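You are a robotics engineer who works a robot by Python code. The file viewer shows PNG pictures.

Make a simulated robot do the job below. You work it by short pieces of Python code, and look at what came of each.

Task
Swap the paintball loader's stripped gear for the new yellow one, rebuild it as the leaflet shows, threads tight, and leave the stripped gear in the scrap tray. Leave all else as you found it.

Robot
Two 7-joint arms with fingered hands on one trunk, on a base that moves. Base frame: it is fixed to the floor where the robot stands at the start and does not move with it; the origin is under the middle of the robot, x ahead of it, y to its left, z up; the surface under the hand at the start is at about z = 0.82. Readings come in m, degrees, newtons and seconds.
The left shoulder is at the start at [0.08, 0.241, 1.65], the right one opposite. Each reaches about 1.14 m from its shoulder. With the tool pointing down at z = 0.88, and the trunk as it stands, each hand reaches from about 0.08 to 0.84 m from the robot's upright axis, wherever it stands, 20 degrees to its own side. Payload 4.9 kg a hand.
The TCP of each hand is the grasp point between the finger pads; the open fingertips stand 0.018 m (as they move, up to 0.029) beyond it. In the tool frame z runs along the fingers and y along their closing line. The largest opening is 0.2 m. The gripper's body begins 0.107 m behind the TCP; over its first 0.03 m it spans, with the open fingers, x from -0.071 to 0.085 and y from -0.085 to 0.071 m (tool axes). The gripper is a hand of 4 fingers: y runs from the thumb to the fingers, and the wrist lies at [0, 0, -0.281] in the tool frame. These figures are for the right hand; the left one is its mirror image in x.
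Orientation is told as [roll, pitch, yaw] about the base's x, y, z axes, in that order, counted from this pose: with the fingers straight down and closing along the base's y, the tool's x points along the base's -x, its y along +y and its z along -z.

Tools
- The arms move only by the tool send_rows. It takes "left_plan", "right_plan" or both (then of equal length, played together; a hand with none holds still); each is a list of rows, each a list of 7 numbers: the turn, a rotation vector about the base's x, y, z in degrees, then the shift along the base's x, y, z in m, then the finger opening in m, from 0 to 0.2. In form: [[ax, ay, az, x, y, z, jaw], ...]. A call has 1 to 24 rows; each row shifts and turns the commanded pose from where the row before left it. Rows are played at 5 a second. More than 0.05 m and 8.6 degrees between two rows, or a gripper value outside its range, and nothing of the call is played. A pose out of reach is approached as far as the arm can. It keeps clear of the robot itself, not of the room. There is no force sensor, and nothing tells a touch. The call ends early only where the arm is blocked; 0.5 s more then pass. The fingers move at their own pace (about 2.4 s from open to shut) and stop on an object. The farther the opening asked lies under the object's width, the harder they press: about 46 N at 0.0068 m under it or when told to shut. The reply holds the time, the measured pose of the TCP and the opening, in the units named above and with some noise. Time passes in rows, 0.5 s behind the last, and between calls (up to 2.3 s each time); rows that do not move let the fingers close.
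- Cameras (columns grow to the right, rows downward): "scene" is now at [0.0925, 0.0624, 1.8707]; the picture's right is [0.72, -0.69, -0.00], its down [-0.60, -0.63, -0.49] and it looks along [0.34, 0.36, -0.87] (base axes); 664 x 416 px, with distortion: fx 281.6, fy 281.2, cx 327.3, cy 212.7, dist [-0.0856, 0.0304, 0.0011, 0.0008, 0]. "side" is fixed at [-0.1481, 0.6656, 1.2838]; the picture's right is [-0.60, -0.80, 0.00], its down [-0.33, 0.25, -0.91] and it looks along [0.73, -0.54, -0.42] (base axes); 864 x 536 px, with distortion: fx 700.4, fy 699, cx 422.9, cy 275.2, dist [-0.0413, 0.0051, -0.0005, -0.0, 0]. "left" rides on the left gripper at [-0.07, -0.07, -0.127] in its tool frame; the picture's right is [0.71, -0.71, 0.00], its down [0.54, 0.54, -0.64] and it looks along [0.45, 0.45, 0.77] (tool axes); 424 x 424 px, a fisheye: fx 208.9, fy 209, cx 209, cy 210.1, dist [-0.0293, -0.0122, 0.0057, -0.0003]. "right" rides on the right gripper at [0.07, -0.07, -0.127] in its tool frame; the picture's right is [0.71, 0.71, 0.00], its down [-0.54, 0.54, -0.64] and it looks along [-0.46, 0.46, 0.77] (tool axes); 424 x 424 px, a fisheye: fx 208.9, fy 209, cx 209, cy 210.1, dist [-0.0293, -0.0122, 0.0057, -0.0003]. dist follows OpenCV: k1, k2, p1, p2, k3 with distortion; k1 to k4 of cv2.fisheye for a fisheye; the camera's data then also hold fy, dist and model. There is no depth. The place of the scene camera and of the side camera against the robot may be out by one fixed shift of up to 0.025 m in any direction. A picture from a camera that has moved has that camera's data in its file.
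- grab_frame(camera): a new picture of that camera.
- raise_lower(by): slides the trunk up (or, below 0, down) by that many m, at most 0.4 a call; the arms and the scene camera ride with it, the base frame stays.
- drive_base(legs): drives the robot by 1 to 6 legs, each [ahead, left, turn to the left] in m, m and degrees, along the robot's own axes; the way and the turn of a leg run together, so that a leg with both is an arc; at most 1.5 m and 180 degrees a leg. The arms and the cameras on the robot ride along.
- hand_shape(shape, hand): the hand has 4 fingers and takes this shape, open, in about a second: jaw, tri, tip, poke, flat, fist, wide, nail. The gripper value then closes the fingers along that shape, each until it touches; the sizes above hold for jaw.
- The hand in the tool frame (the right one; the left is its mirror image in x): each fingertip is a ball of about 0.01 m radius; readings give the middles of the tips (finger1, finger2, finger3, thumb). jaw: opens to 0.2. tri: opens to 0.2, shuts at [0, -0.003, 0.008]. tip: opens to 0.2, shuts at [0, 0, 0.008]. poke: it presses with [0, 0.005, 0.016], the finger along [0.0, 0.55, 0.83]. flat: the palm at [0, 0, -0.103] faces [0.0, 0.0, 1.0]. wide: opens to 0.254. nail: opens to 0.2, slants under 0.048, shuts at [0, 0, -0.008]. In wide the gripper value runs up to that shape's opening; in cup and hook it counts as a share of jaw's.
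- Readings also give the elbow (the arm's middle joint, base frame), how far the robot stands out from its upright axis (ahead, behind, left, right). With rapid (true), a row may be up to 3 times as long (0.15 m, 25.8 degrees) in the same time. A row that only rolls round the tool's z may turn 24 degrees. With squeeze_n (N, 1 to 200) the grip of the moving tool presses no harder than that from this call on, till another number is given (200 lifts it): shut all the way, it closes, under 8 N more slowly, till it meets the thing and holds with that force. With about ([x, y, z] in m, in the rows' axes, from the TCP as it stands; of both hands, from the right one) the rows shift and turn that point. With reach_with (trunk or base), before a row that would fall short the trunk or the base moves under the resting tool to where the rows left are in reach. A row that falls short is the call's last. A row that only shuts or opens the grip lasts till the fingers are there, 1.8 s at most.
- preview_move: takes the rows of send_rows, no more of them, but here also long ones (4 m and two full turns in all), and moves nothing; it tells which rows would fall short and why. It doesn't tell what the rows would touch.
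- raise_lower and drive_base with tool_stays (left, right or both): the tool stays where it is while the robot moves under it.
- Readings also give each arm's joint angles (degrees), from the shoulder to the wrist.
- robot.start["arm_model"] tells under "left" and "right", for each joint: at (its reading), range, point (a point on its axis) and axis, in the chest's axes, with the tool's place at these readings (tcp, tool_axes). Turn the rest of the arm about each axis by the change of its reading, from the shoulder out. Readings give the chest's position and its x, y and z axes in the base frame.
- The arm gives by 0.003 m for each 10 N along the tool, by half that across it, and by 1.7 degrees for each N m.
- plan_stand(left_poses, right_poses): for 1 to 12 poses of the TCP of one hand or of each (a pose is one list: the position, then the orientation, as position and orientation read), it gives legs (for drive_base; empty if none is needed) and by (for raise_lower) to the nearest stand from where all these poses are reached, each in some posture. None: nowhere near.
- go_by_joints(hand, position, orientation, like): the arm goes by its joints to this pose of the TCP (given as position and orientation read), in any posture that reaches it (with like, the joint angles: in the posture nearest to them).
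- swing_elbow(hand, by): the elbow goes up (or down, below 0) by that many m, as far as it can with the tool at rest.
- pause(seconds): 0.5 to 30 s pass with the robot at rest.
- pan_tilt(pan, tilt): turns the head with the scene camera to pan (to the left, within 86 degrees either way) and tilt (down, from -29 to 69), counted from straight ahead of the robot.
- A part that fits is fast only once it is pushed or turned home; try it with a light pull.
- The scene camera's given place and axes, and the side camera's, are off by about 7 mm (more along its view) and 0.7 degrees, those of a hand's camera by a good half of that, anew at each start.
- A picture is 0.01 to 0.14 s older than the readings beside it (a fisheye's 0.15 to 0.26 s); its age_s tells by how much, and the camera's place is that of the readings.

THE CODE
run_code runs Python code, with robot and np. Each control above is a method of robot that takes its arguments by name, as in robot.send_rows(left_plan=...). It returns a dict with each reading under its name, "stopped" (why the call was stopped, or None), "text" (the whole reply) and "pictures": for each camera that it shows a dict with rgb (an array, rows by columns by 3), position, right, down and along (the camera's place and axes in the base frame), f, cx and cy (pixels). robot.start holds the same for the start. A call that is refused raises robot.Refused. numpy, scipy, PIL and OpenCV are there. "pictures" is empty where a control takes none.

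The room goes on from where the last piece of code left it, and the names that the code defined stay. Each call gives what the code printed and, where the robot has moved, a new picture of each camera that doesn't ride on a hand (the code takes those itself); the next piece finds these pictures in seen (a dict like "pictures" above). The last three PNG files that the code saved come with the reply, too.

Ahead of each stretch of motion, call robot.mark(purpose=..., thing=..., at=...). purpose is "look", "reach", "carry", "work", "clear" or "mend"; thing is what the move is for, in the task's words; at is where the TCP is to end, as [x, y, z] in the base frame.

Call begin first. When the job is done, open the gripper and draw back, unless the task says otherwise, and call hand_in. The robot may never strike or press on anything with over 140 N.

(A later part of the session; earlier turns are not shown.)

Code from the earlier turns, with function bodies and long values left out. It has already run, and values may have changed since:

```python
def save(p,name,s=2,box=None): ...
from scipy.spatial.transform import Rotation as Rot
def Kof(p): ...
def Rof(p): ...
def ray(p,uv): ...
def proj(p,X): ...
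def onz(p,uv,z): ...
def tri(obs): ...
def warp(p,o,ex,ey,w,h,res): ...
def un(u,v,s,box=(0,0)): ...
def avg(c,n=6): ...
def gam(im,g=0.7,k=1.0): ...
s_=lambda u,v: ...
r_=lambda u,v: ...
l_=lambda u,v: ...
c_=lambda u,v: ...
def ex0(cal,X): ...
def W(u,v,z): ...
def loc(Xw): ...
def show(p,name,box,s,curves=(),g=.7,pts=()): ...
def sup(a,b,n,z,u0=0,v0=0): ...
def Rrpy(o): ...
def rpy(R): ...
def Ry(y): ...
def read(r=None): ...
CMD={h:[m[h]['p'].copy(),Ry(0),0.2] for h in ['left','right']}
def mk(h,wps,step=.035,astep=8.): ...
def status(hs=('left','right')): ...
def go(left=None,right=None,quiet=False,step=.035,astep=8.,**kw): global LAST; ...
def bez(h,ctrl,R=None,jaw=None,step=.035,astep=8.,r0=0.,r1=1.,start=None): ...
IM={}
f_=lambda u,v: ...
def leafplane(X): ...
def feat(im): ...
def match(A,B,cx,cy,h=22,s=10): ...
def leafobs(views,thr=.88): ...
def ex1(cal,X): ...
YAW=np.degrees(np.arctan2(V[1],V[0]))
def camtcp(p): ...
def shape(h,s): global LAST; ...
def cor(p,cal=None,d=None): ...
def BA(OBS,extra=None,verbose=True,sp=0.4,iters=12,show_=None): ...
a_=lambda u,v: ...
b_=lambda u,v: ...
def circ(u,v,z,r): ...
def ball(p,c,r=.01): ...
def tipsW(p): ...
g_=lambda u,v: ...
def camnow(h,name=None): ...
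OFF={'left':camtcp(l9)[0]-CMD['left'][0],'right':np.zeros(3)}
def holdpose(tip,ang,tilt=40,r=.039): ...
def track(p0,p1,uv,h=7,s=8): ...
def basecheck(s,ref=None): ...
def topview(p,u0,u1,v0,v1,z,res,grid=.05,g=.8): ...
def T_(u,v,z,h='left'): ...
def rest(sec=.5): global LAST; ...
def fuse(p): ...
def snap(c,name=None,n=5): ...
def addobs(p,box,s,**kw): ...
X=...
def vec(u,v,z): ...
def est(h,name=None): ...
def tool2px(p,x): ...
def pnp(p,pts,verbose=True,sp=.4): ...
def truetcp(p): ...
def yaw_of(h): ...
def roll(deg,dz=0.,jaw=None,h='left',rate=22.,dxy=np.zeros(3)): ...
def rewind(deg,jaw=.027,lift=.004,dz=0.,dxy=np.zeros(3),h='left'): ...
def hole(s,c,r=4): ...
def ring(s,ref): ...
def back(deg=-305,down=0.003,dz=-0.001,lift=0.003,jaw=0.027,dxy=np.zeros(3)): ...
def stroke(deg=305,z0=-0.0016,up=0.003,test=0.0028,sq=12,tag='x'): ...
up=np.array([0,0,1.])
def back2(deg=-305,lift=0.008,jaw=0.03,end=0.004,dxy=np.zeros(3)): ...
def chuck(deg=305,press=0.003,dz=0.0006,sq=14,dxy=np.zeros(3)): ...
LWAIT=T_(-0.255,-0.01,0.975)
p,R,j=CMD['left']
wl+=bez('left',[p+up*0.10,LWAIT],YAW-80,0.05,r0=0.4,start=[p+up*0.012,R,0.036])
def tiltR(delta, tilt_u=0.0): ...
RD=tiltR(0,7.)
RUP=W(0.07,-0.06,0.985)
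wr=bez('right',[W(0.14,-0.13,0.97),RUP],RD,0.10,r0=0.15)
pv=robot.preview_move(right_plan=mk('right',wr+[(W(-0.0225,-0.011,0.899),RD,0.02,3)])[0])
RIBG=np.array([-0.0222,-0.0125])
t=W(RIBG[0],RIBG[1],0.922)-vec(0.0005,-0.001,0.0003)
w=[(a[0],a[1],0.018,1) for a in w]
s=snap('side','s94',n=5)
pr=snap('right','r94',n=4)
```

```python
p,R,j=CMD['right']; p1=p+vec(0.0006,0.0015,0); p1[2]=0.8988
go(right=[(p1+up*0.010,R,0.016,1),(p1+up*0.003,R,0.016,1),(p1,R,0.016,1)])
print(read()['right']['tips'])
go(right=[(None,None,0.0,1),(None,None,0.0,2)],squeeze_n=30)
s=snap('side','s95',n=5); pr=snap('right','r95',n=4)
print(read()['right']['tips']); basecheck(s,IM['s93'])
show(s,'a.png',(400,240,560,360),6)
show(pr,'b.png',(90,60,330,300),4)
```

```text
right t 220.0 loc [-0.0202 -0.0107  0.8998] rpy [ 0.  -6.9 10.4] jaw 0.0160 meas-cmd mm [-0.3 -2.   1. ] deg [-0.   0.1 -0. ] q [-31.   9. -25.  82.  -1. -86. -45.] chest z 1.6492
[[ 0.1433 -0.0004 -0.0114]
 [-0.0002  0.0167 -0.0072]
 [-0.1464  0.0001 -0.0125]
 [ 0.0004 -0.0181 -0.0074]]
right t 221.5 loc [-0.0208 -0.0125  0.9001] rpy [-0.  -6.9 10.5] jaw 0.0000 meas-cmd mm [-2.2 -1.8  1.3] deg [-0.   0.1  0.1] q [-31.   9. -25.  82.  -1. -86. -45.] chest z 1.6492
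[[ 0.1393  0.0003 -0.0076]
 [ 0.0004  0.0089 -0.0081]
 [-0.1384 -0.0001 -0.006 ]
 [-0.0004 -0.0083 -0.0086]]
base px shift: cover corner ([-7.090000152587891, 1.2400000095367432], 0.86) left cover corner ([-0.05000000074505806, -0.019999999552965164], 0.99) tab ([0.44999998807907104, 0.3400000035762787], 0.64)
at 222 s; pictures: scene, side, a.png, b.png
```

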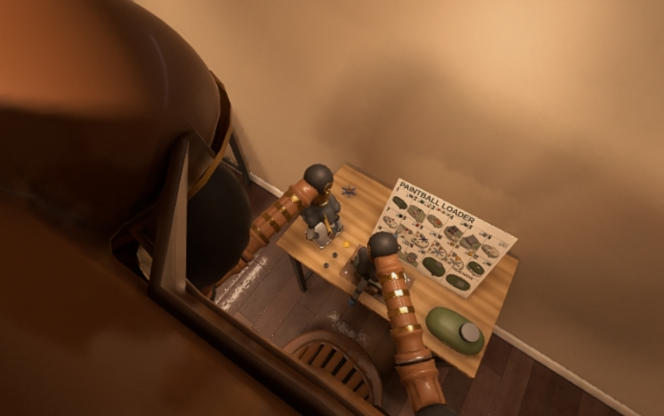

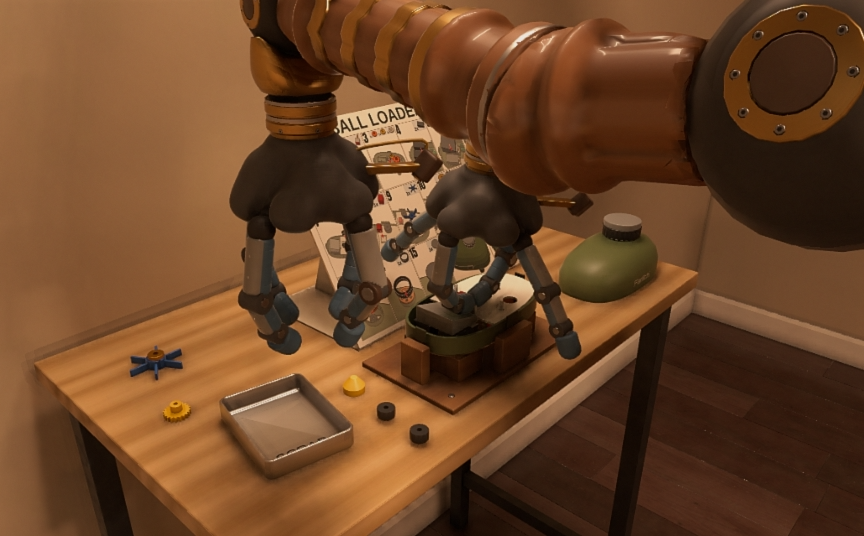

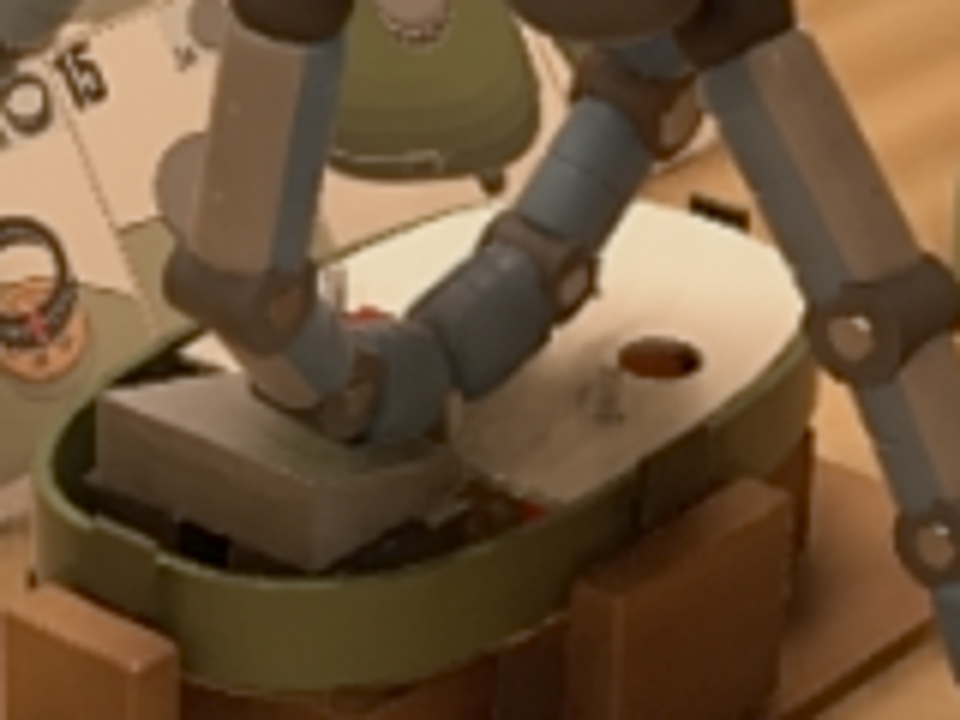

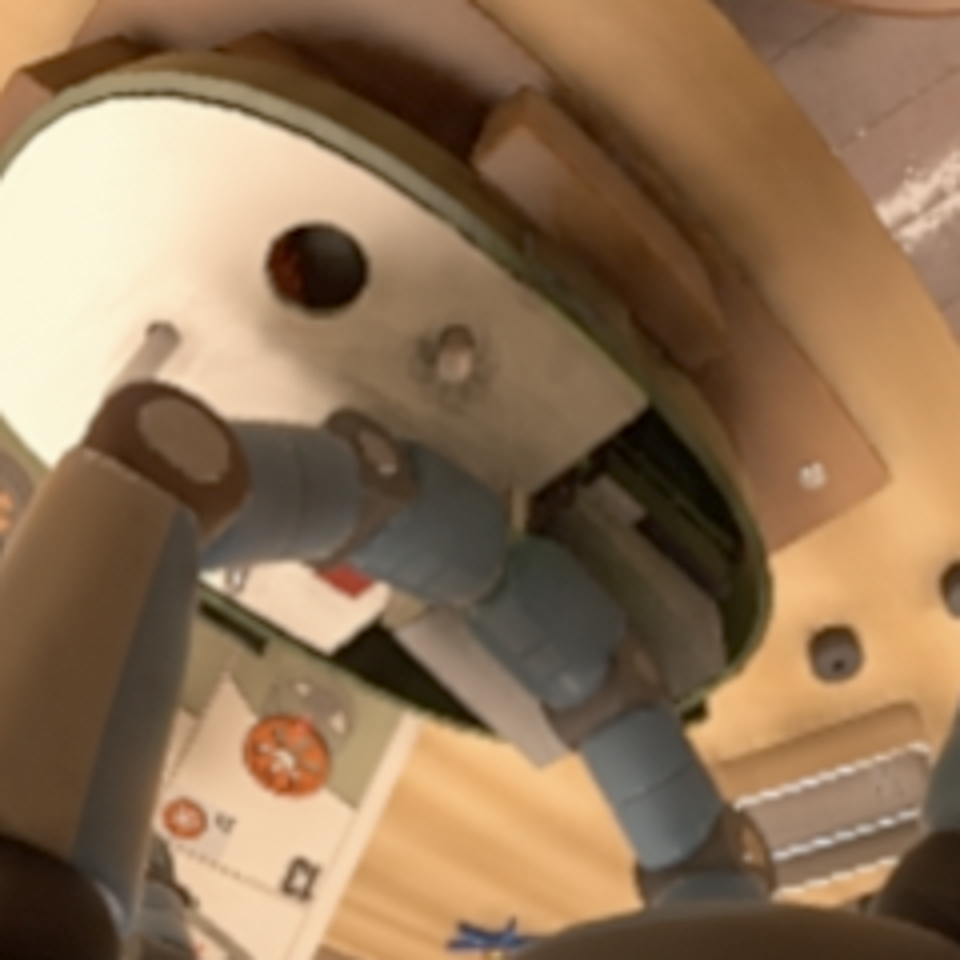

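```python
DECK_HOME=[CMD['right'][0].copy(),CMD['right'][1].copy()]
robot.mark(purpose='carry',thing='deck',at=list(W(0.20,-0.03,0.97)))
p,R,j=CMD['right']
go(right=[(p+up*0.003,R,None,1),(p+up*0.007,R,None,1),(None,None,None,1)])
s=snap('side','s96',n=5); pr=snap('right','r96',n=4)
print(read()['right']['tips']); basecheck(s,IM['s95'])
print('hole side',track(IM['s95'],s,(509,299)),'hand',track(IM['r95'],pr,(169,127)))
show(s,'a.png',(400,240,560,360),6)
show(pr,'b.png',(70,60,310,300),4)
```

```text
right t 222.6 loc [-0.0217 -0.0113  0.9054] rpy [-0.  -6.9 10.5] jaw 0.0000 meas-cmd mm [-1.2 -0.7 -0.4] deg [-0.   0.1  0.1] q [-31.   9. -25.  83.  -1. -87. -45.] chest z 1.6492
[[ 0.1302  0.0007 -0.0008]
 [ 0.0004  0.0089 -0.0081]
 [-0.1302 -0.0006 -0.0013]
 [-0.0004 -0.0083 -0.0086]]
base px shift: cover corner ([0.2199999988079071, -0.1599999964237213], 0.94) left cover corner ([-0.0, -0.0], 1.0) tab ([0.0, -0.009999999776482582], 0.87)
hole side ([-0.07000000029802322, 0.05999999865889549], 0.98) hand ([2.7899999618530273, -2.859999895095825], 0.94)
at 223 s; pictures: scene, side, a.png, b.png
```

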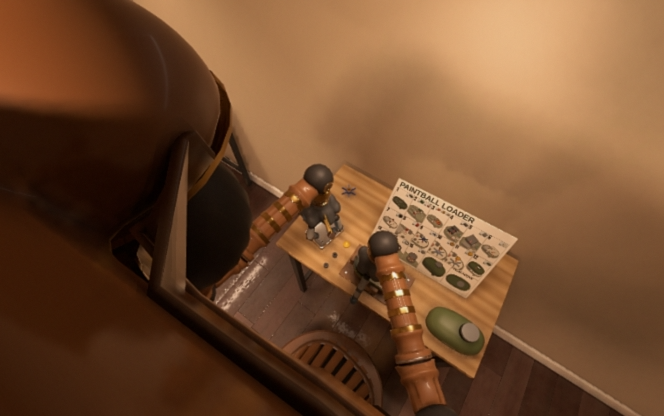

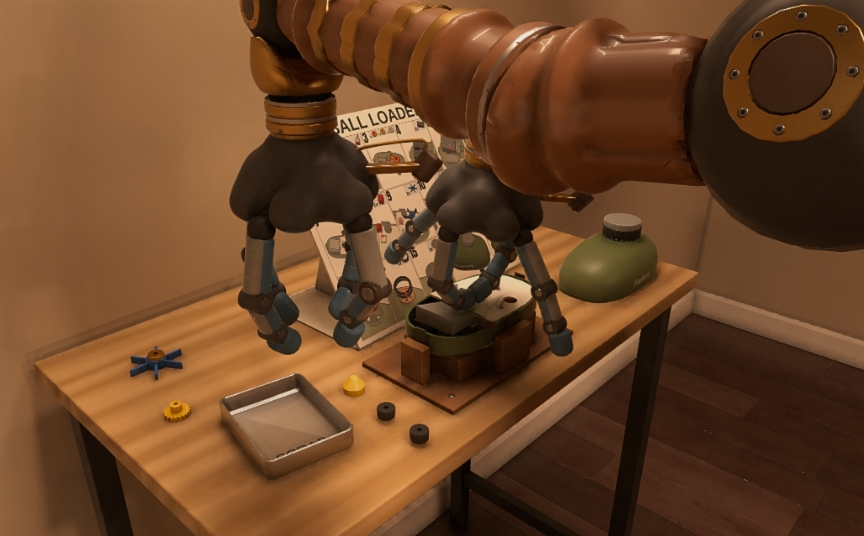

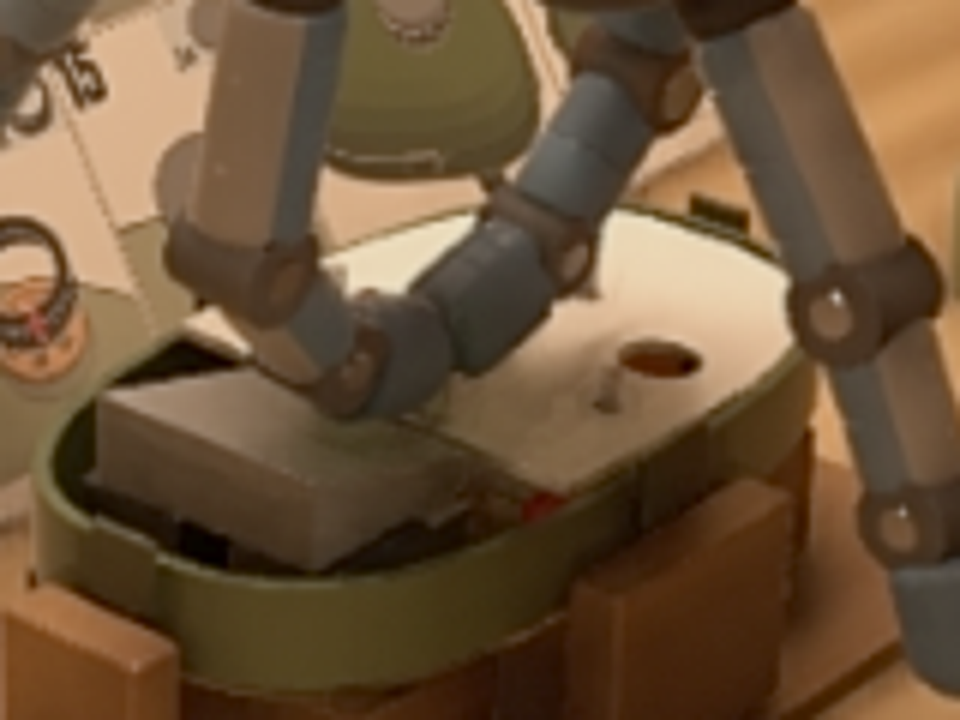

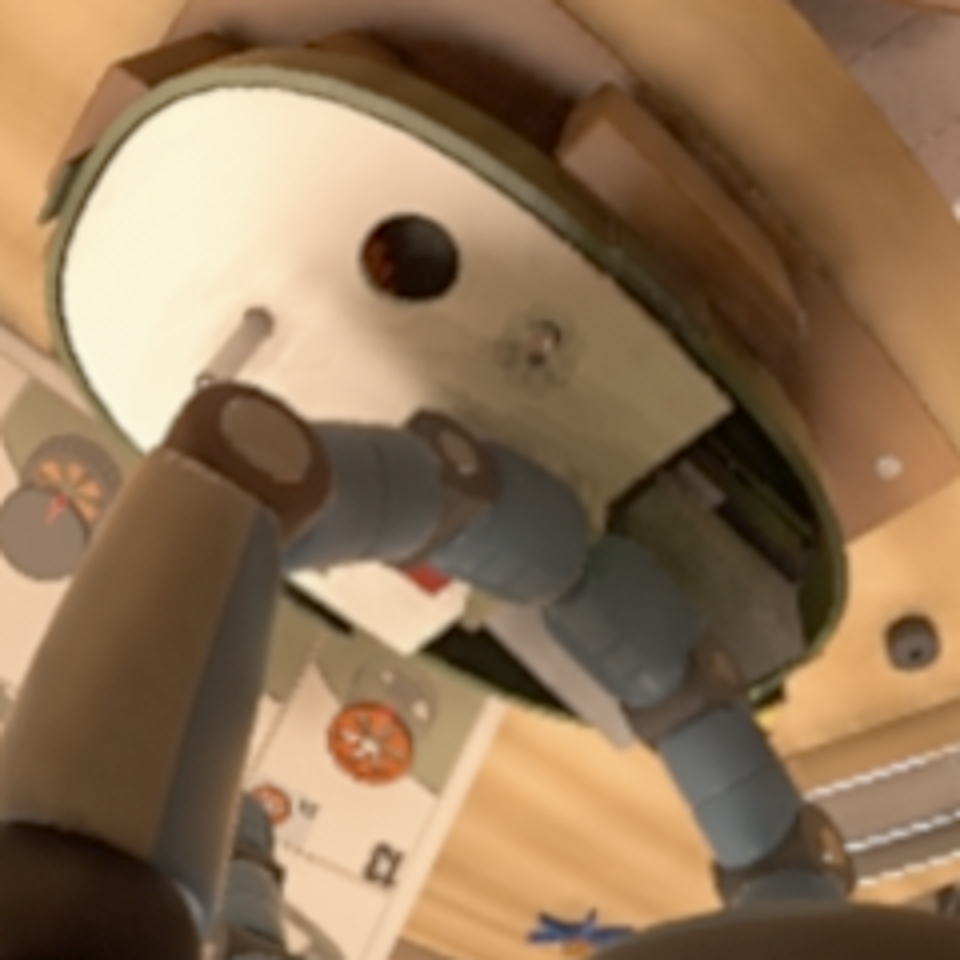

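```python
robot.mark(purpose='mend',thing='deck',at=list(W(-0.0215,-0.011,0.896)))
p,R=DECK_HOME; p1=p+vec(-0.0007,0,0); p1[2]=0.8945
go(right=[(p+up*0.002,R,0.0,1),(p-up*0.0005,R,0.0,1),(None,None,0.011,1),(p1,R,0.011,1),(None,None,0.011,1)])
print(read()['right']['tips'])
go(right=[(None,None,0.0,1),(None,None,0.0,1)],squeeze_n=200)
s=snap('side','s97',n=5); pr=snap('right','r97',n=4)
print(read()['right']['tips']); basecheck(s,IM['s95'])
print('hole side vs seated',track(IM['s93'],s,(509,299)))
show(s,'a.png',(400,240,560,360),6)
show(pr,'b.png',(70,60,310,300),4)
```

```text
right t 224.9 loc [-0.0215 -0.0114  0.8984] rpy [ 0.3 -6.9 10.4] jaw 0.0105 meas-cmd mm [-1.2 -1.5  3.9] deg [ 0.3  0.2 -0. ] q [-31.   9. -25.  82.  -1. -85. -45.] chest z 1.6492
[[ 0.1443  0.0007 -0.011 ]
 [ 0.      0.015  -0.0097]
 [-0.1455 -0.0008 -0.0134]
 [-0.0001 -0.0148 -0.0083]]
right t 226.0 loc [-0.0222 -0.0127  0.8956] rpy [ 0.1 -6.9 10.4] jaw 0.0001 meas-cmd mm [-2.6 -1.   1.1] deg [ 0.1  0.1 -0. ] q [-31.   9. -25.  82.  -1. -85. -45.] chest z 1.6492
[[ 0.1419  0.0007 -0.0102]
 [ 0.0001  0.0086 -0.01  ]
 [-0.1421  0.0003 -0.0099]
 [ 0.0001 -0.0077 -0.0089]]
base px shift: cover corner ([-3.5799999237060547, 0.23000000417232513], 0.83) left cover corner ([0.009999999776482582, 0.009999999776482582], 1.0) tab ([-0.019999999552965164, 0.05000000074505806], 0.97)
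hole side vs seated ([1.159999966621399, -1.7899999618530273], 0.87)
at 226 s; pictures: scene, side, a.png, b.png
```

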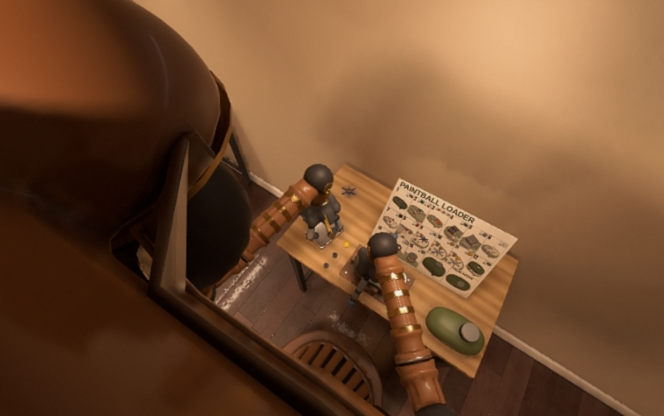

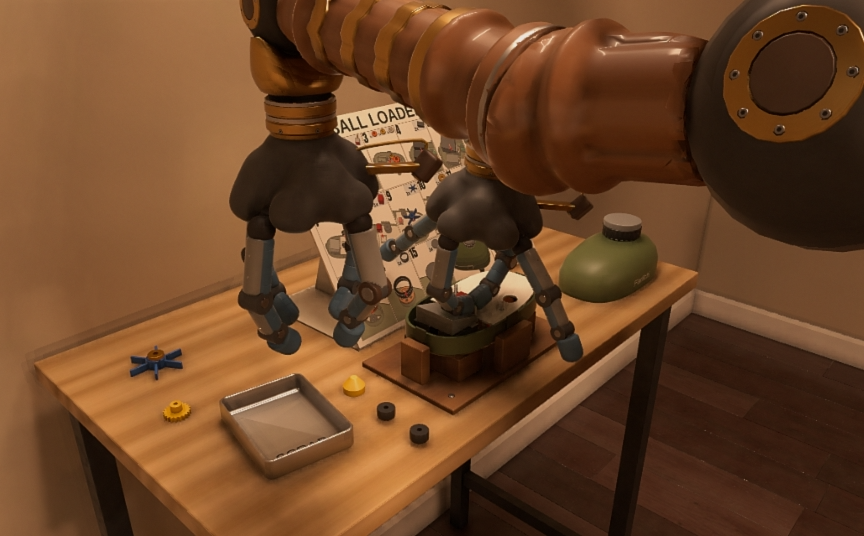

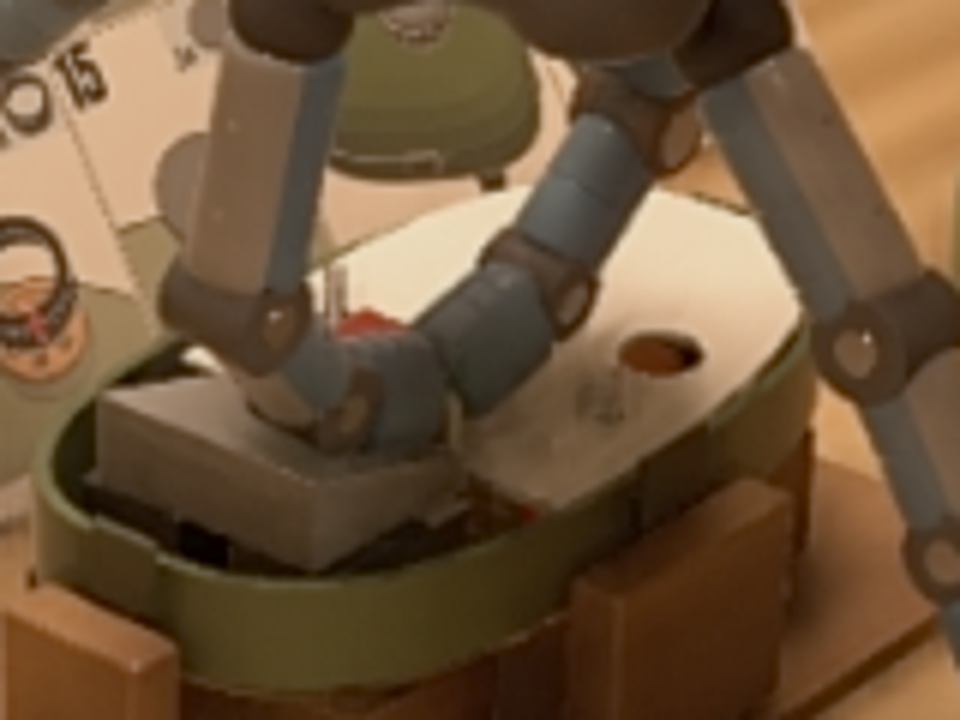

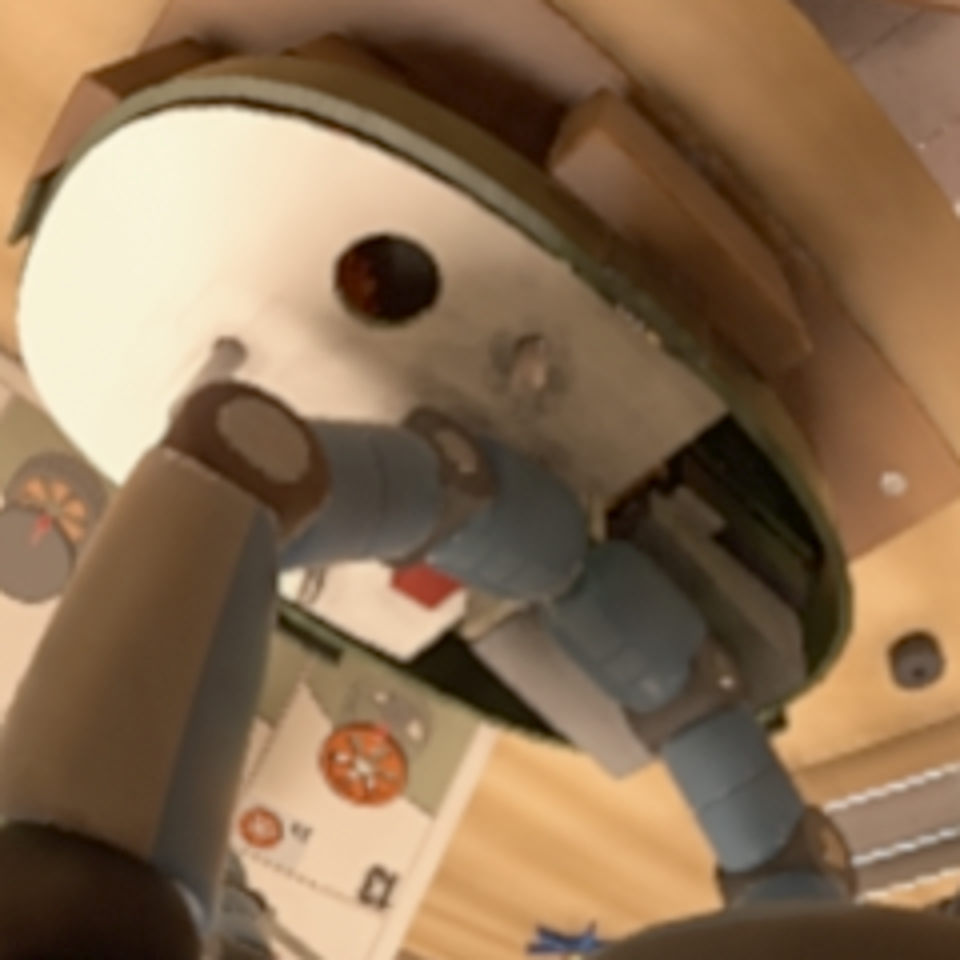

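```python
DECK_HOME=[CMD['right'][0].copy(),CMD['right'][1].copy()]
robot.mark(purpose='carry',thing='deck',at=list(W(0.20,-0.03,0.97)))
p,R,j=CMD['right']
go(right=[(p+up*0.004,R,None,1),(p+up*0.009,R,None,1),(None,None,None,1)])
s=snap('side','s98',n=5); pr=snap('right','r98',n=4)
print(read()['right']['tips']); basecheck(s,IM['s97'])
print('hole side',track(IM['s97'],s,(509,299)),'hand',track(IM['r97'],pr,(167,130)))
show(s,'a.png',(400,240,560,360),6)
show(pr,'b.png',(70,60,310,300),4)
```

```text
right t 227.1 loc [-0.0205 -0.0107  0.9029] rpy [ 0.  -6.8 10.6] jaw 0.0000 meas-cmd mm [-0.3 -2.3 -0.6] deg [-0.   0.2  0.2] q [-31.   9. -25.  83.  -1. -86. -45.] chest z 1.6492
[[ 0.1342 -0.0004 -0.0037]
 [-0.0004  0.0102 -0.0079]
 [-0.1381  0.     -0.0073]
 [ 0.0001 -0.0077 -0.0089]]
base px shift: cover corner ([2.009999990463257, -0.25999999046325684], 0.71) left cover corner ([0.07999999821186066, 0.03999999910593033], 1.0) tab ([0.05999999865889549, -0.05000000074505806], 0.86)
hole side ([-0.09000000357627869, -1.0800000429153442], 0.94) hand ([5.139999866485596, -4.380000114440918], 0.95)
at 227 s; pictures: scene, side, a.png, b.png
```

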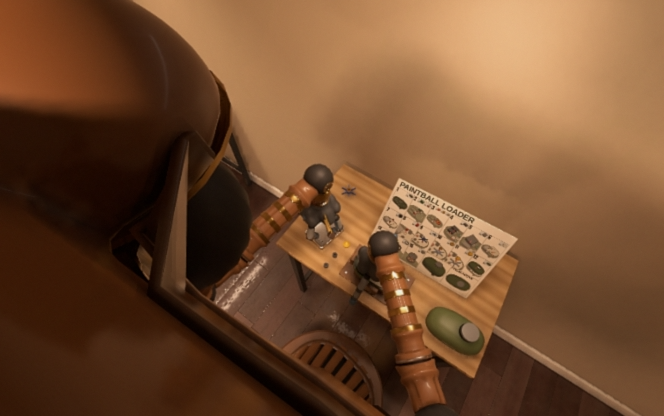

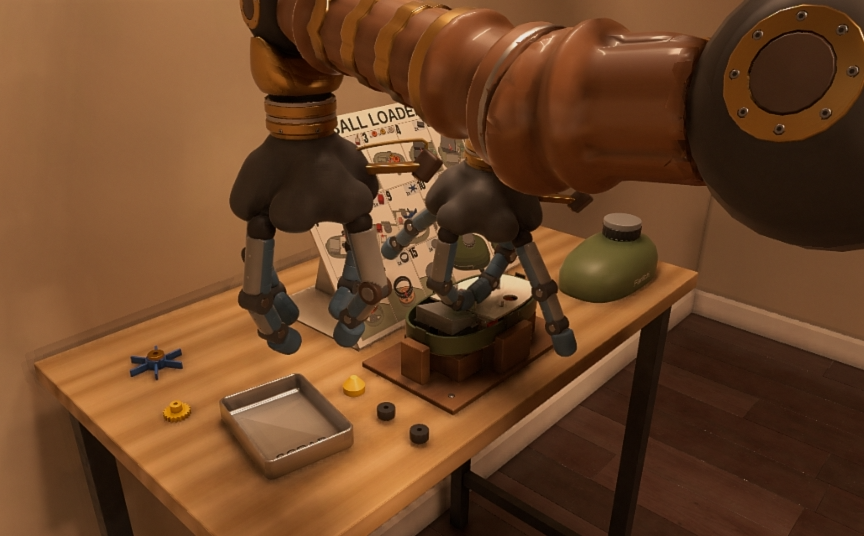

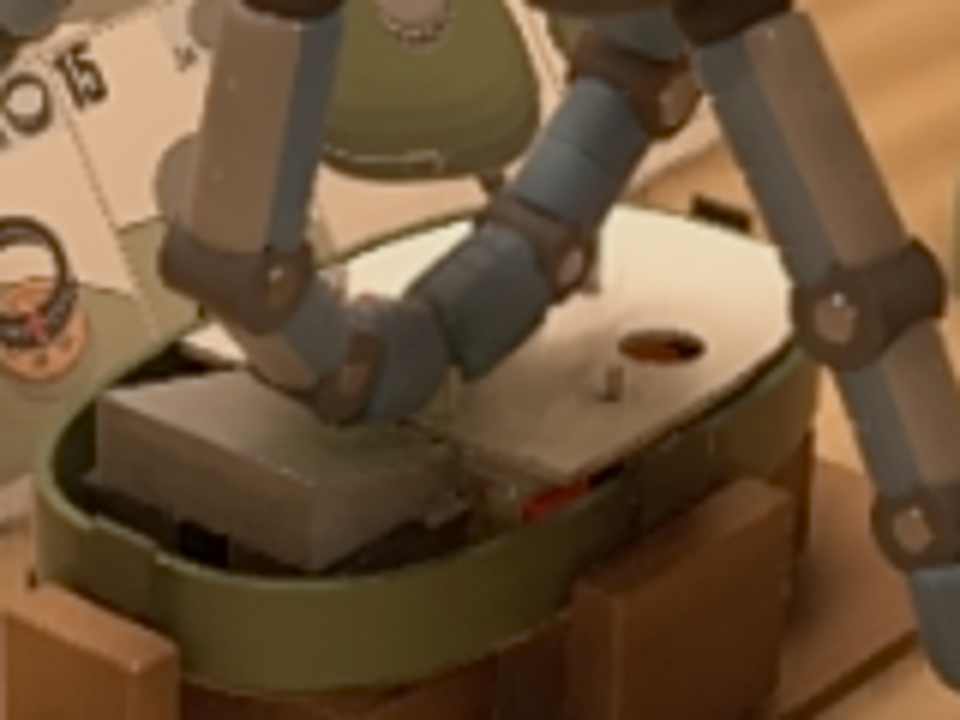

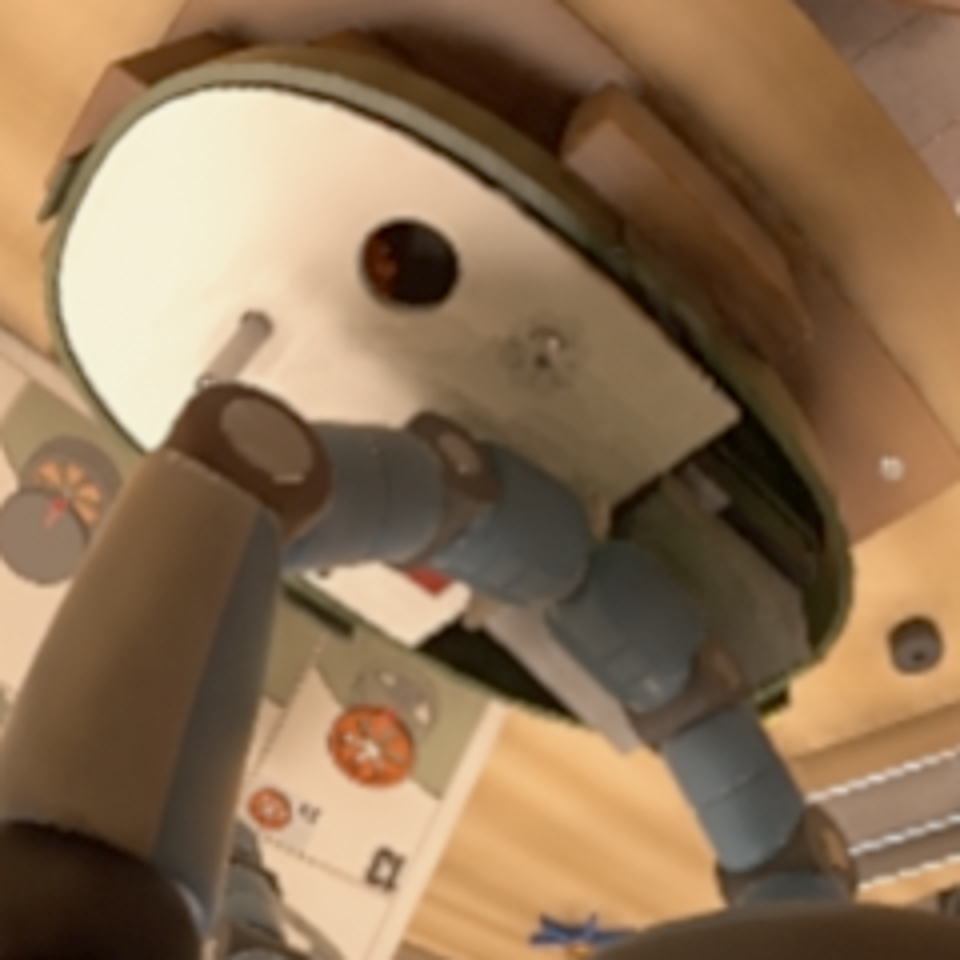

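```python
robot.mark(purpose='mend',thing='deck',at=list(W(-0.0222,-0.0005,0.893)))
p,R=DECK_HOME
def leanR(delta,tv=0.,tu=0.): return Rot.from_rotvec(vec(0,1,0)*tv+vec(1,0,0)*tu,degrees=True).as_matrix()@Ry(YAW+delta)
RD2=leanR(91,-11.)
print('axes',[np.round(loc(W(0,0,0)+RD2[:,i]),3) for i in range(3)])
hi=W(-0.022,-0.006,0.935)
go(right=[(p+up*0.004,R,0.0,1),(p+up*0.002,R,0.0,1),(None,None,0.013,1),(p+up*0.015,R,0.02,1),(hi,leanR(0),0.035,1)],
   left=[(T_(-0.285,0.0,0.975),None,None,5)],quiet=True)
t=W(-0.0222,-0.0005,0.918)-vec(0.0008,-0.0003,0.0003)
w=roll(91,jaw=0.046,h='right',rate=23)+[((hi+t)/2+up*0.002,leanR(91,-5.5),0.046,1),(t,RD2,0.046,1),(None,None,None,1)]
go(right=w)
s=snap('side','s99',n=5); pr=snap('right','r99',n=4)
print(read()['right']['tips']); basecheck(s,IM['s93']); print('hole side vs seated',track(IM['s93'],s,(509,299)))
show(s,'a.png',(380,220,560,360),6)
show(pr,'b.png',(90,60,330,300),4,pts=[X['rib1'],X['rib2'],X['dhole'],X['dFL'],X['dBL'],X['red']])
```

```text
axes [array([0.981, 0.017, 0.191]), array([ 0.017, -1.   ,  0.003]), array([ 0.191, -0.   , -0.982])]
right t 230.7 loc [-0.0198 -0.0025  0.9185] rpy [  0.1  11.1 101.2] jaw 0.0471 meas-cmd mm [-1.7 -3.6  0.8] deg [-0.1 -0.1 -0.2] q [ -27.   21.  -38.   72.    6.  -98. -128.] chest z 1.6486
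[[ 0.1459  0.0002 -0.0131]
 [ 0.0001  0.0325 -0.0083]
 [-0.146   0.0003 -0.013 ]
 [-0.0001 -0.0321 -0.0074]]
base px shift: cover corner ([-0.5400000214576721, 0.1899999976158142], 0.98) left cover corner ([-0.12999999523162842, 0.009999999776482582], 0.93) tab ([-0.3199999928474426, 0.25], 0.85)
hole side vs seated ([1.2300000190734863, -0.9399999976158142], 0.66)
at 231 s; pictures: scene, side, a.png, b.png
```

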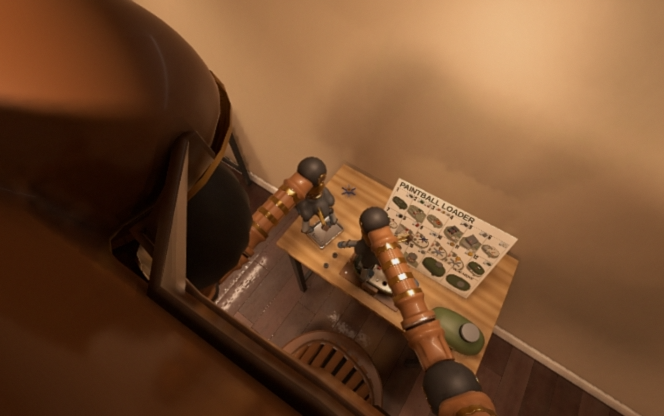

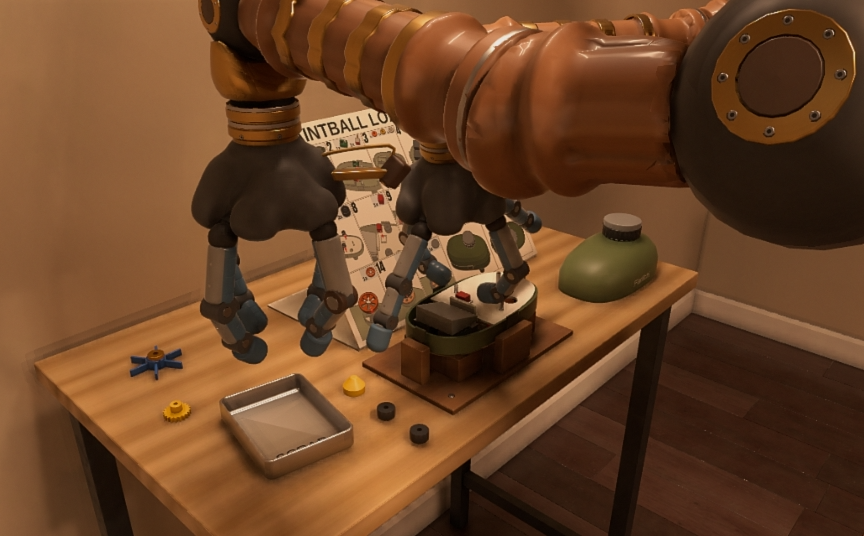

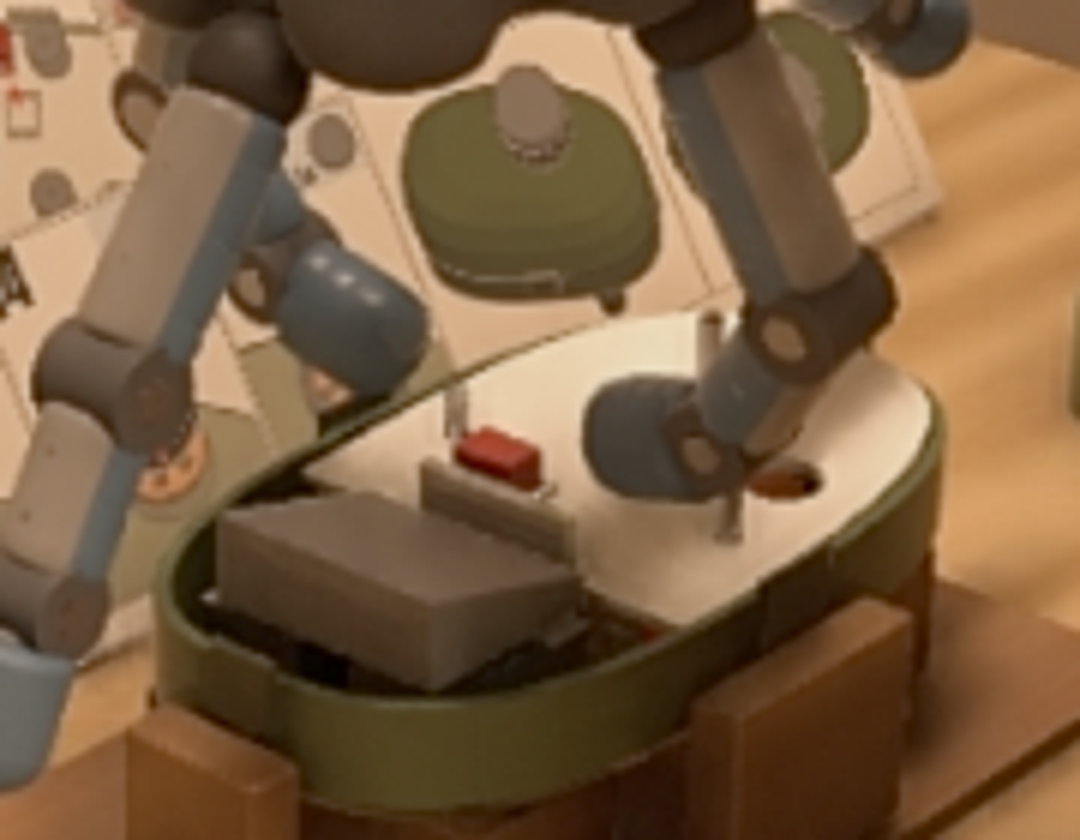

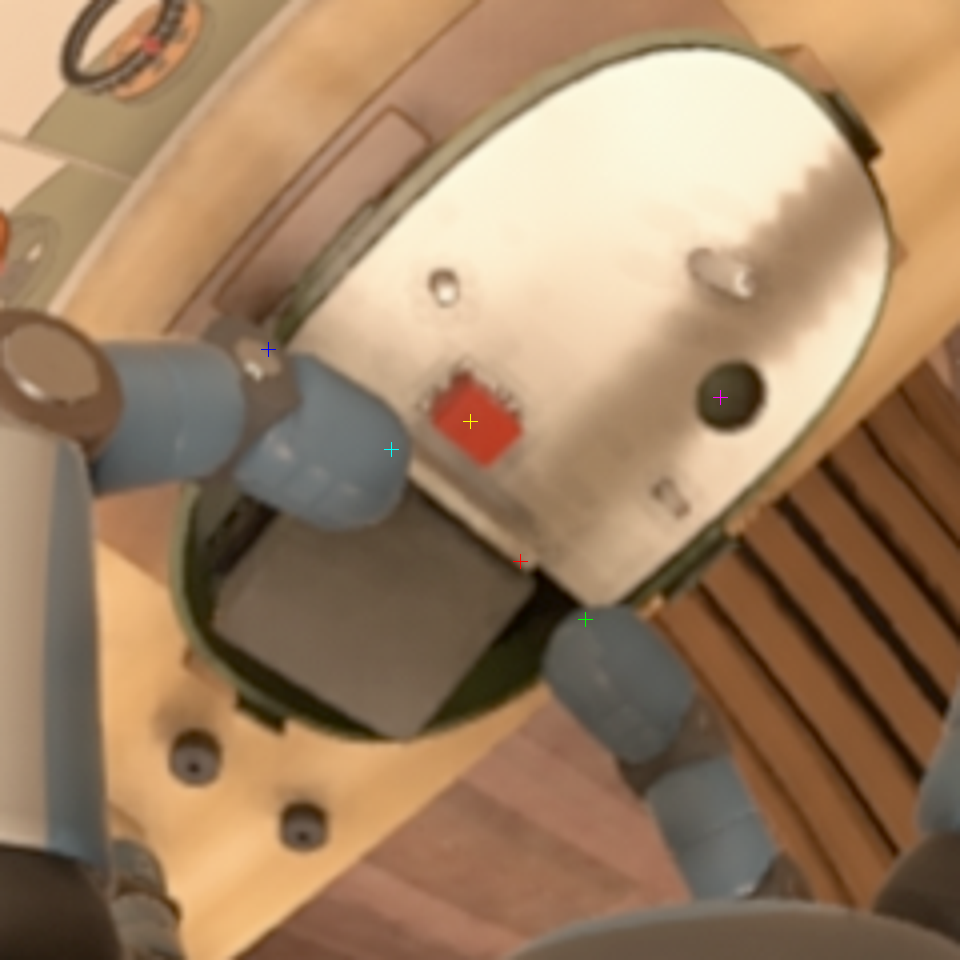

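```python
a,R=camtcp(pr); print('cam tcp',loc(a),'cmd',loc(CMD['right'][0]))
show(pr,'b.png',(180,150,250,220),14)
q=cor(pr)
for nm,uv,z in [('rib front',un(530,568,4,(90,60)),0.8995),('rib back vis',un(412,472,4,(90,60)),0.8995),('red',un(477,421,4,(90,60)),0.899),('hole',un(730,397,4,(90,60)),0.889)]:
    print(nm,loc(onz(q,np.array(uv),z)), 'rel tcp',loc(onz(q,np.array(uv),z))-loc(a))
print('tips',[loc(t) for t in tipsW(pr)])
show(s,'a.png',(435,275,495,325),16,pts=[X['rib1'],X['rib2'],X['red'],X['bc3']])
```

```text
cam tcp [-0.021  -0.0031  0.9191] cmd [-0.023  -0.0002  0.9177]
rib front [-0.0221 -0.0226  0.8995] rel tcp [-0.0012 -0.0195 -0.0196]
rib back vis [-0.0225  0.0131  0.8995] rel tcp [-0.0015  0.0161 -0.0196]
red [-0.0056  0.0107  0.899 ] rel tcp [ 0.0153  0.0138 -0.0201]
hole [ 0.0375 -0.0314  0.889 ] rel tcp [ 0.0585 -0.0283 -0.0301]
tips [array([ 0.1197, -0.0014,  0.96  ]), array([-0.022 , -0.0356,  0.9273]), array([-0.1667, -0.0053,  0.9037]), array([-0.0229,  0.029 ,  0.9262])]
at 231 s; pictures: b.png, a.png
```

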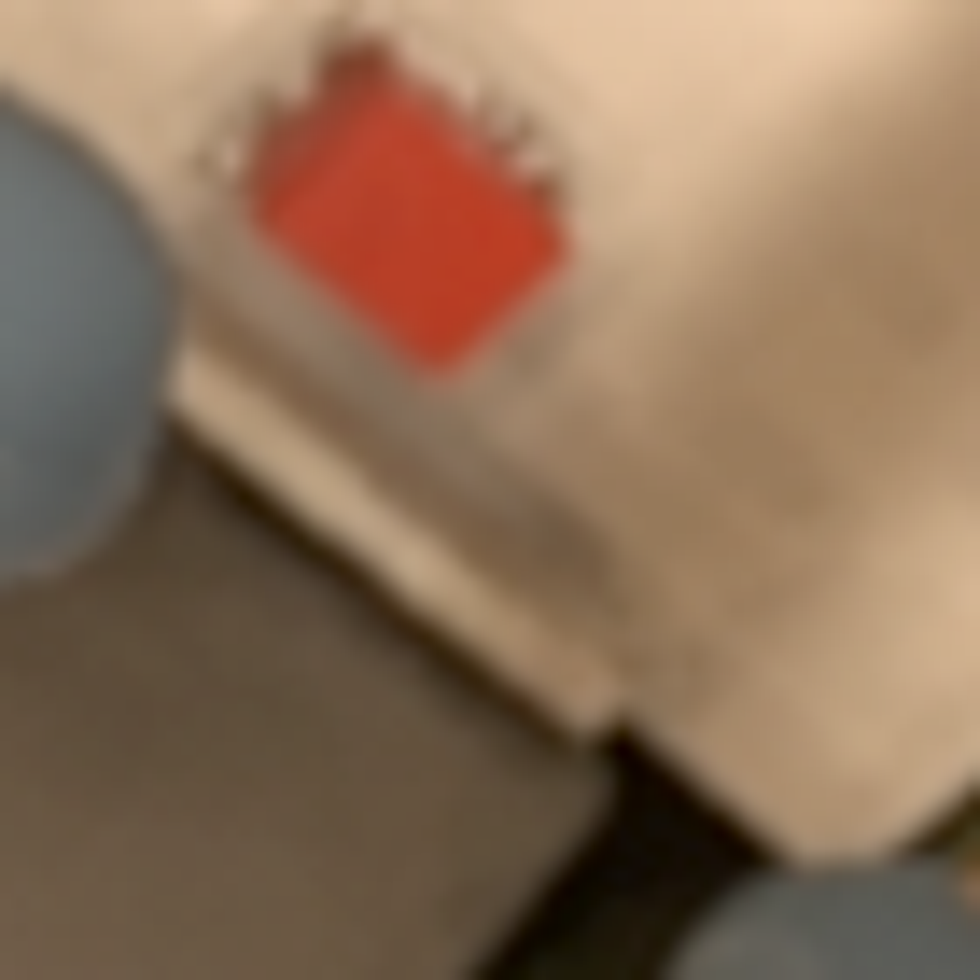

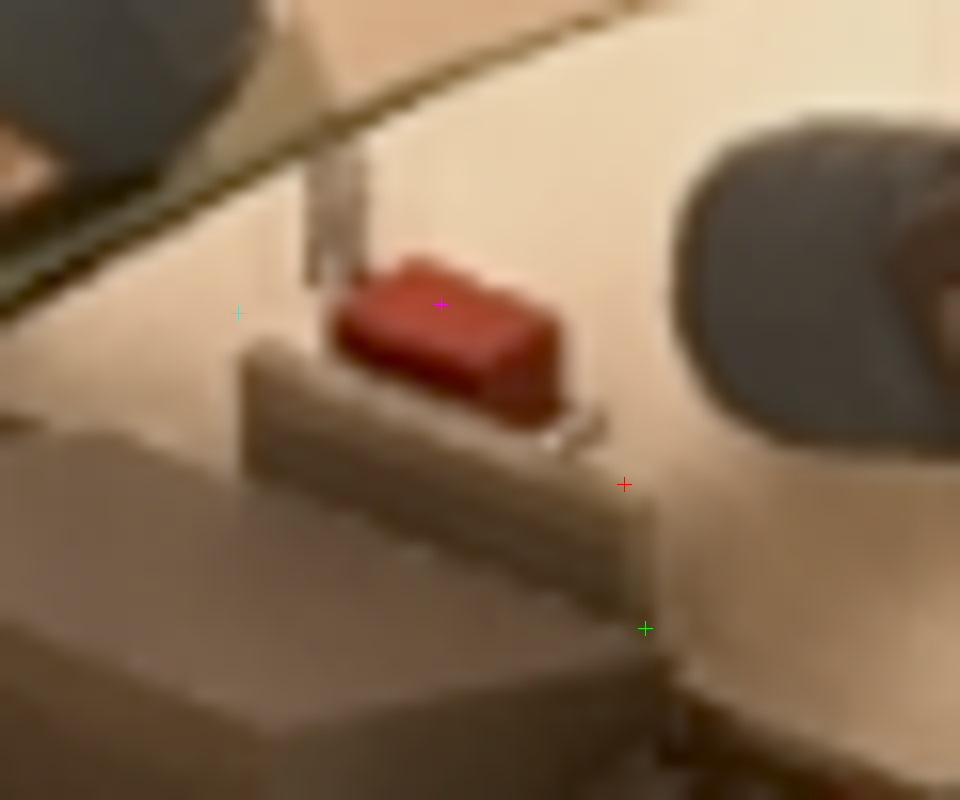

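```python
robot.mark(purpose='reach',thing='deck',at=list(W(-0.0208,-0.0015,0.8925)))
p,R,j=CMD['right']; p1=p+vec(0.0003,0.0012,0); p1[2]=0.8918
go(right=[(p1+up*0.012,R,0.046,1),(p1+up*0.004,R,0.046,1),(p1,R,0.046,1)])
print(read()['right']['tips'])
go(right=[(None,None,0.030,1),(None,None,0.030,1)],squeeze_n=40)
s=snap('side','s100',n=5); pr=snap('right','r100',n=4)
print(read()['right']['tips']); basecheck(s,IM['s99'])
show(s,'a.png',(380,240,560,380),6)
show(pr,'b.png',(110,60,350,300),4)
```

```text
right t 231.7 loc [-0.0209 -0.0011  0.891 ] rpy [  0.1  11.1 101.2] jaw 0.0472 meas-cmd mm [-1.7 -2.1 -0.8] deg [-0.1 -0.1 -0.2] q [ -28.   22.  -38.   67.    6.  -93. -128.] chest z 1.6486
[[ 0.1459  0.0002 -0.0131]
 [ 0.0001  0.0325 -0.0083]
 [-0.146   0.0003 -0.013 ]
 [-0.0001 -0.0321 -0.0074]]
right t 233.2 loc [-0.0209 -0.001   0.8914] rpy [  0.1  11.1 101.2] jaw 0.0367 meas-cmd mm [-1.6 -2.1 -0.4] deg [-0.1 -0.1 -0.2] q [ -28.   22.  -38.   68.    6.  -94. -128.] chest z 1.6486
[[ 0.1284  0.0003  0.001 ]
 [ 0.0014  0.0268 -0.0091]
 [-0.127  -0.0002  0.0003]
 [ 0.0001 -0.0276 -0.0086]]
base px shift: cover corner ([-0.029999999329447746, -0.0], 0.99) left cover corner ([0.33000001311302185, -0.14000000059604645], 0.76) tab ([-0.2199999988079071, 0.15000000596046448], 0.81)
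at 233 s; pictures: scene, side, a.png, b.png
```

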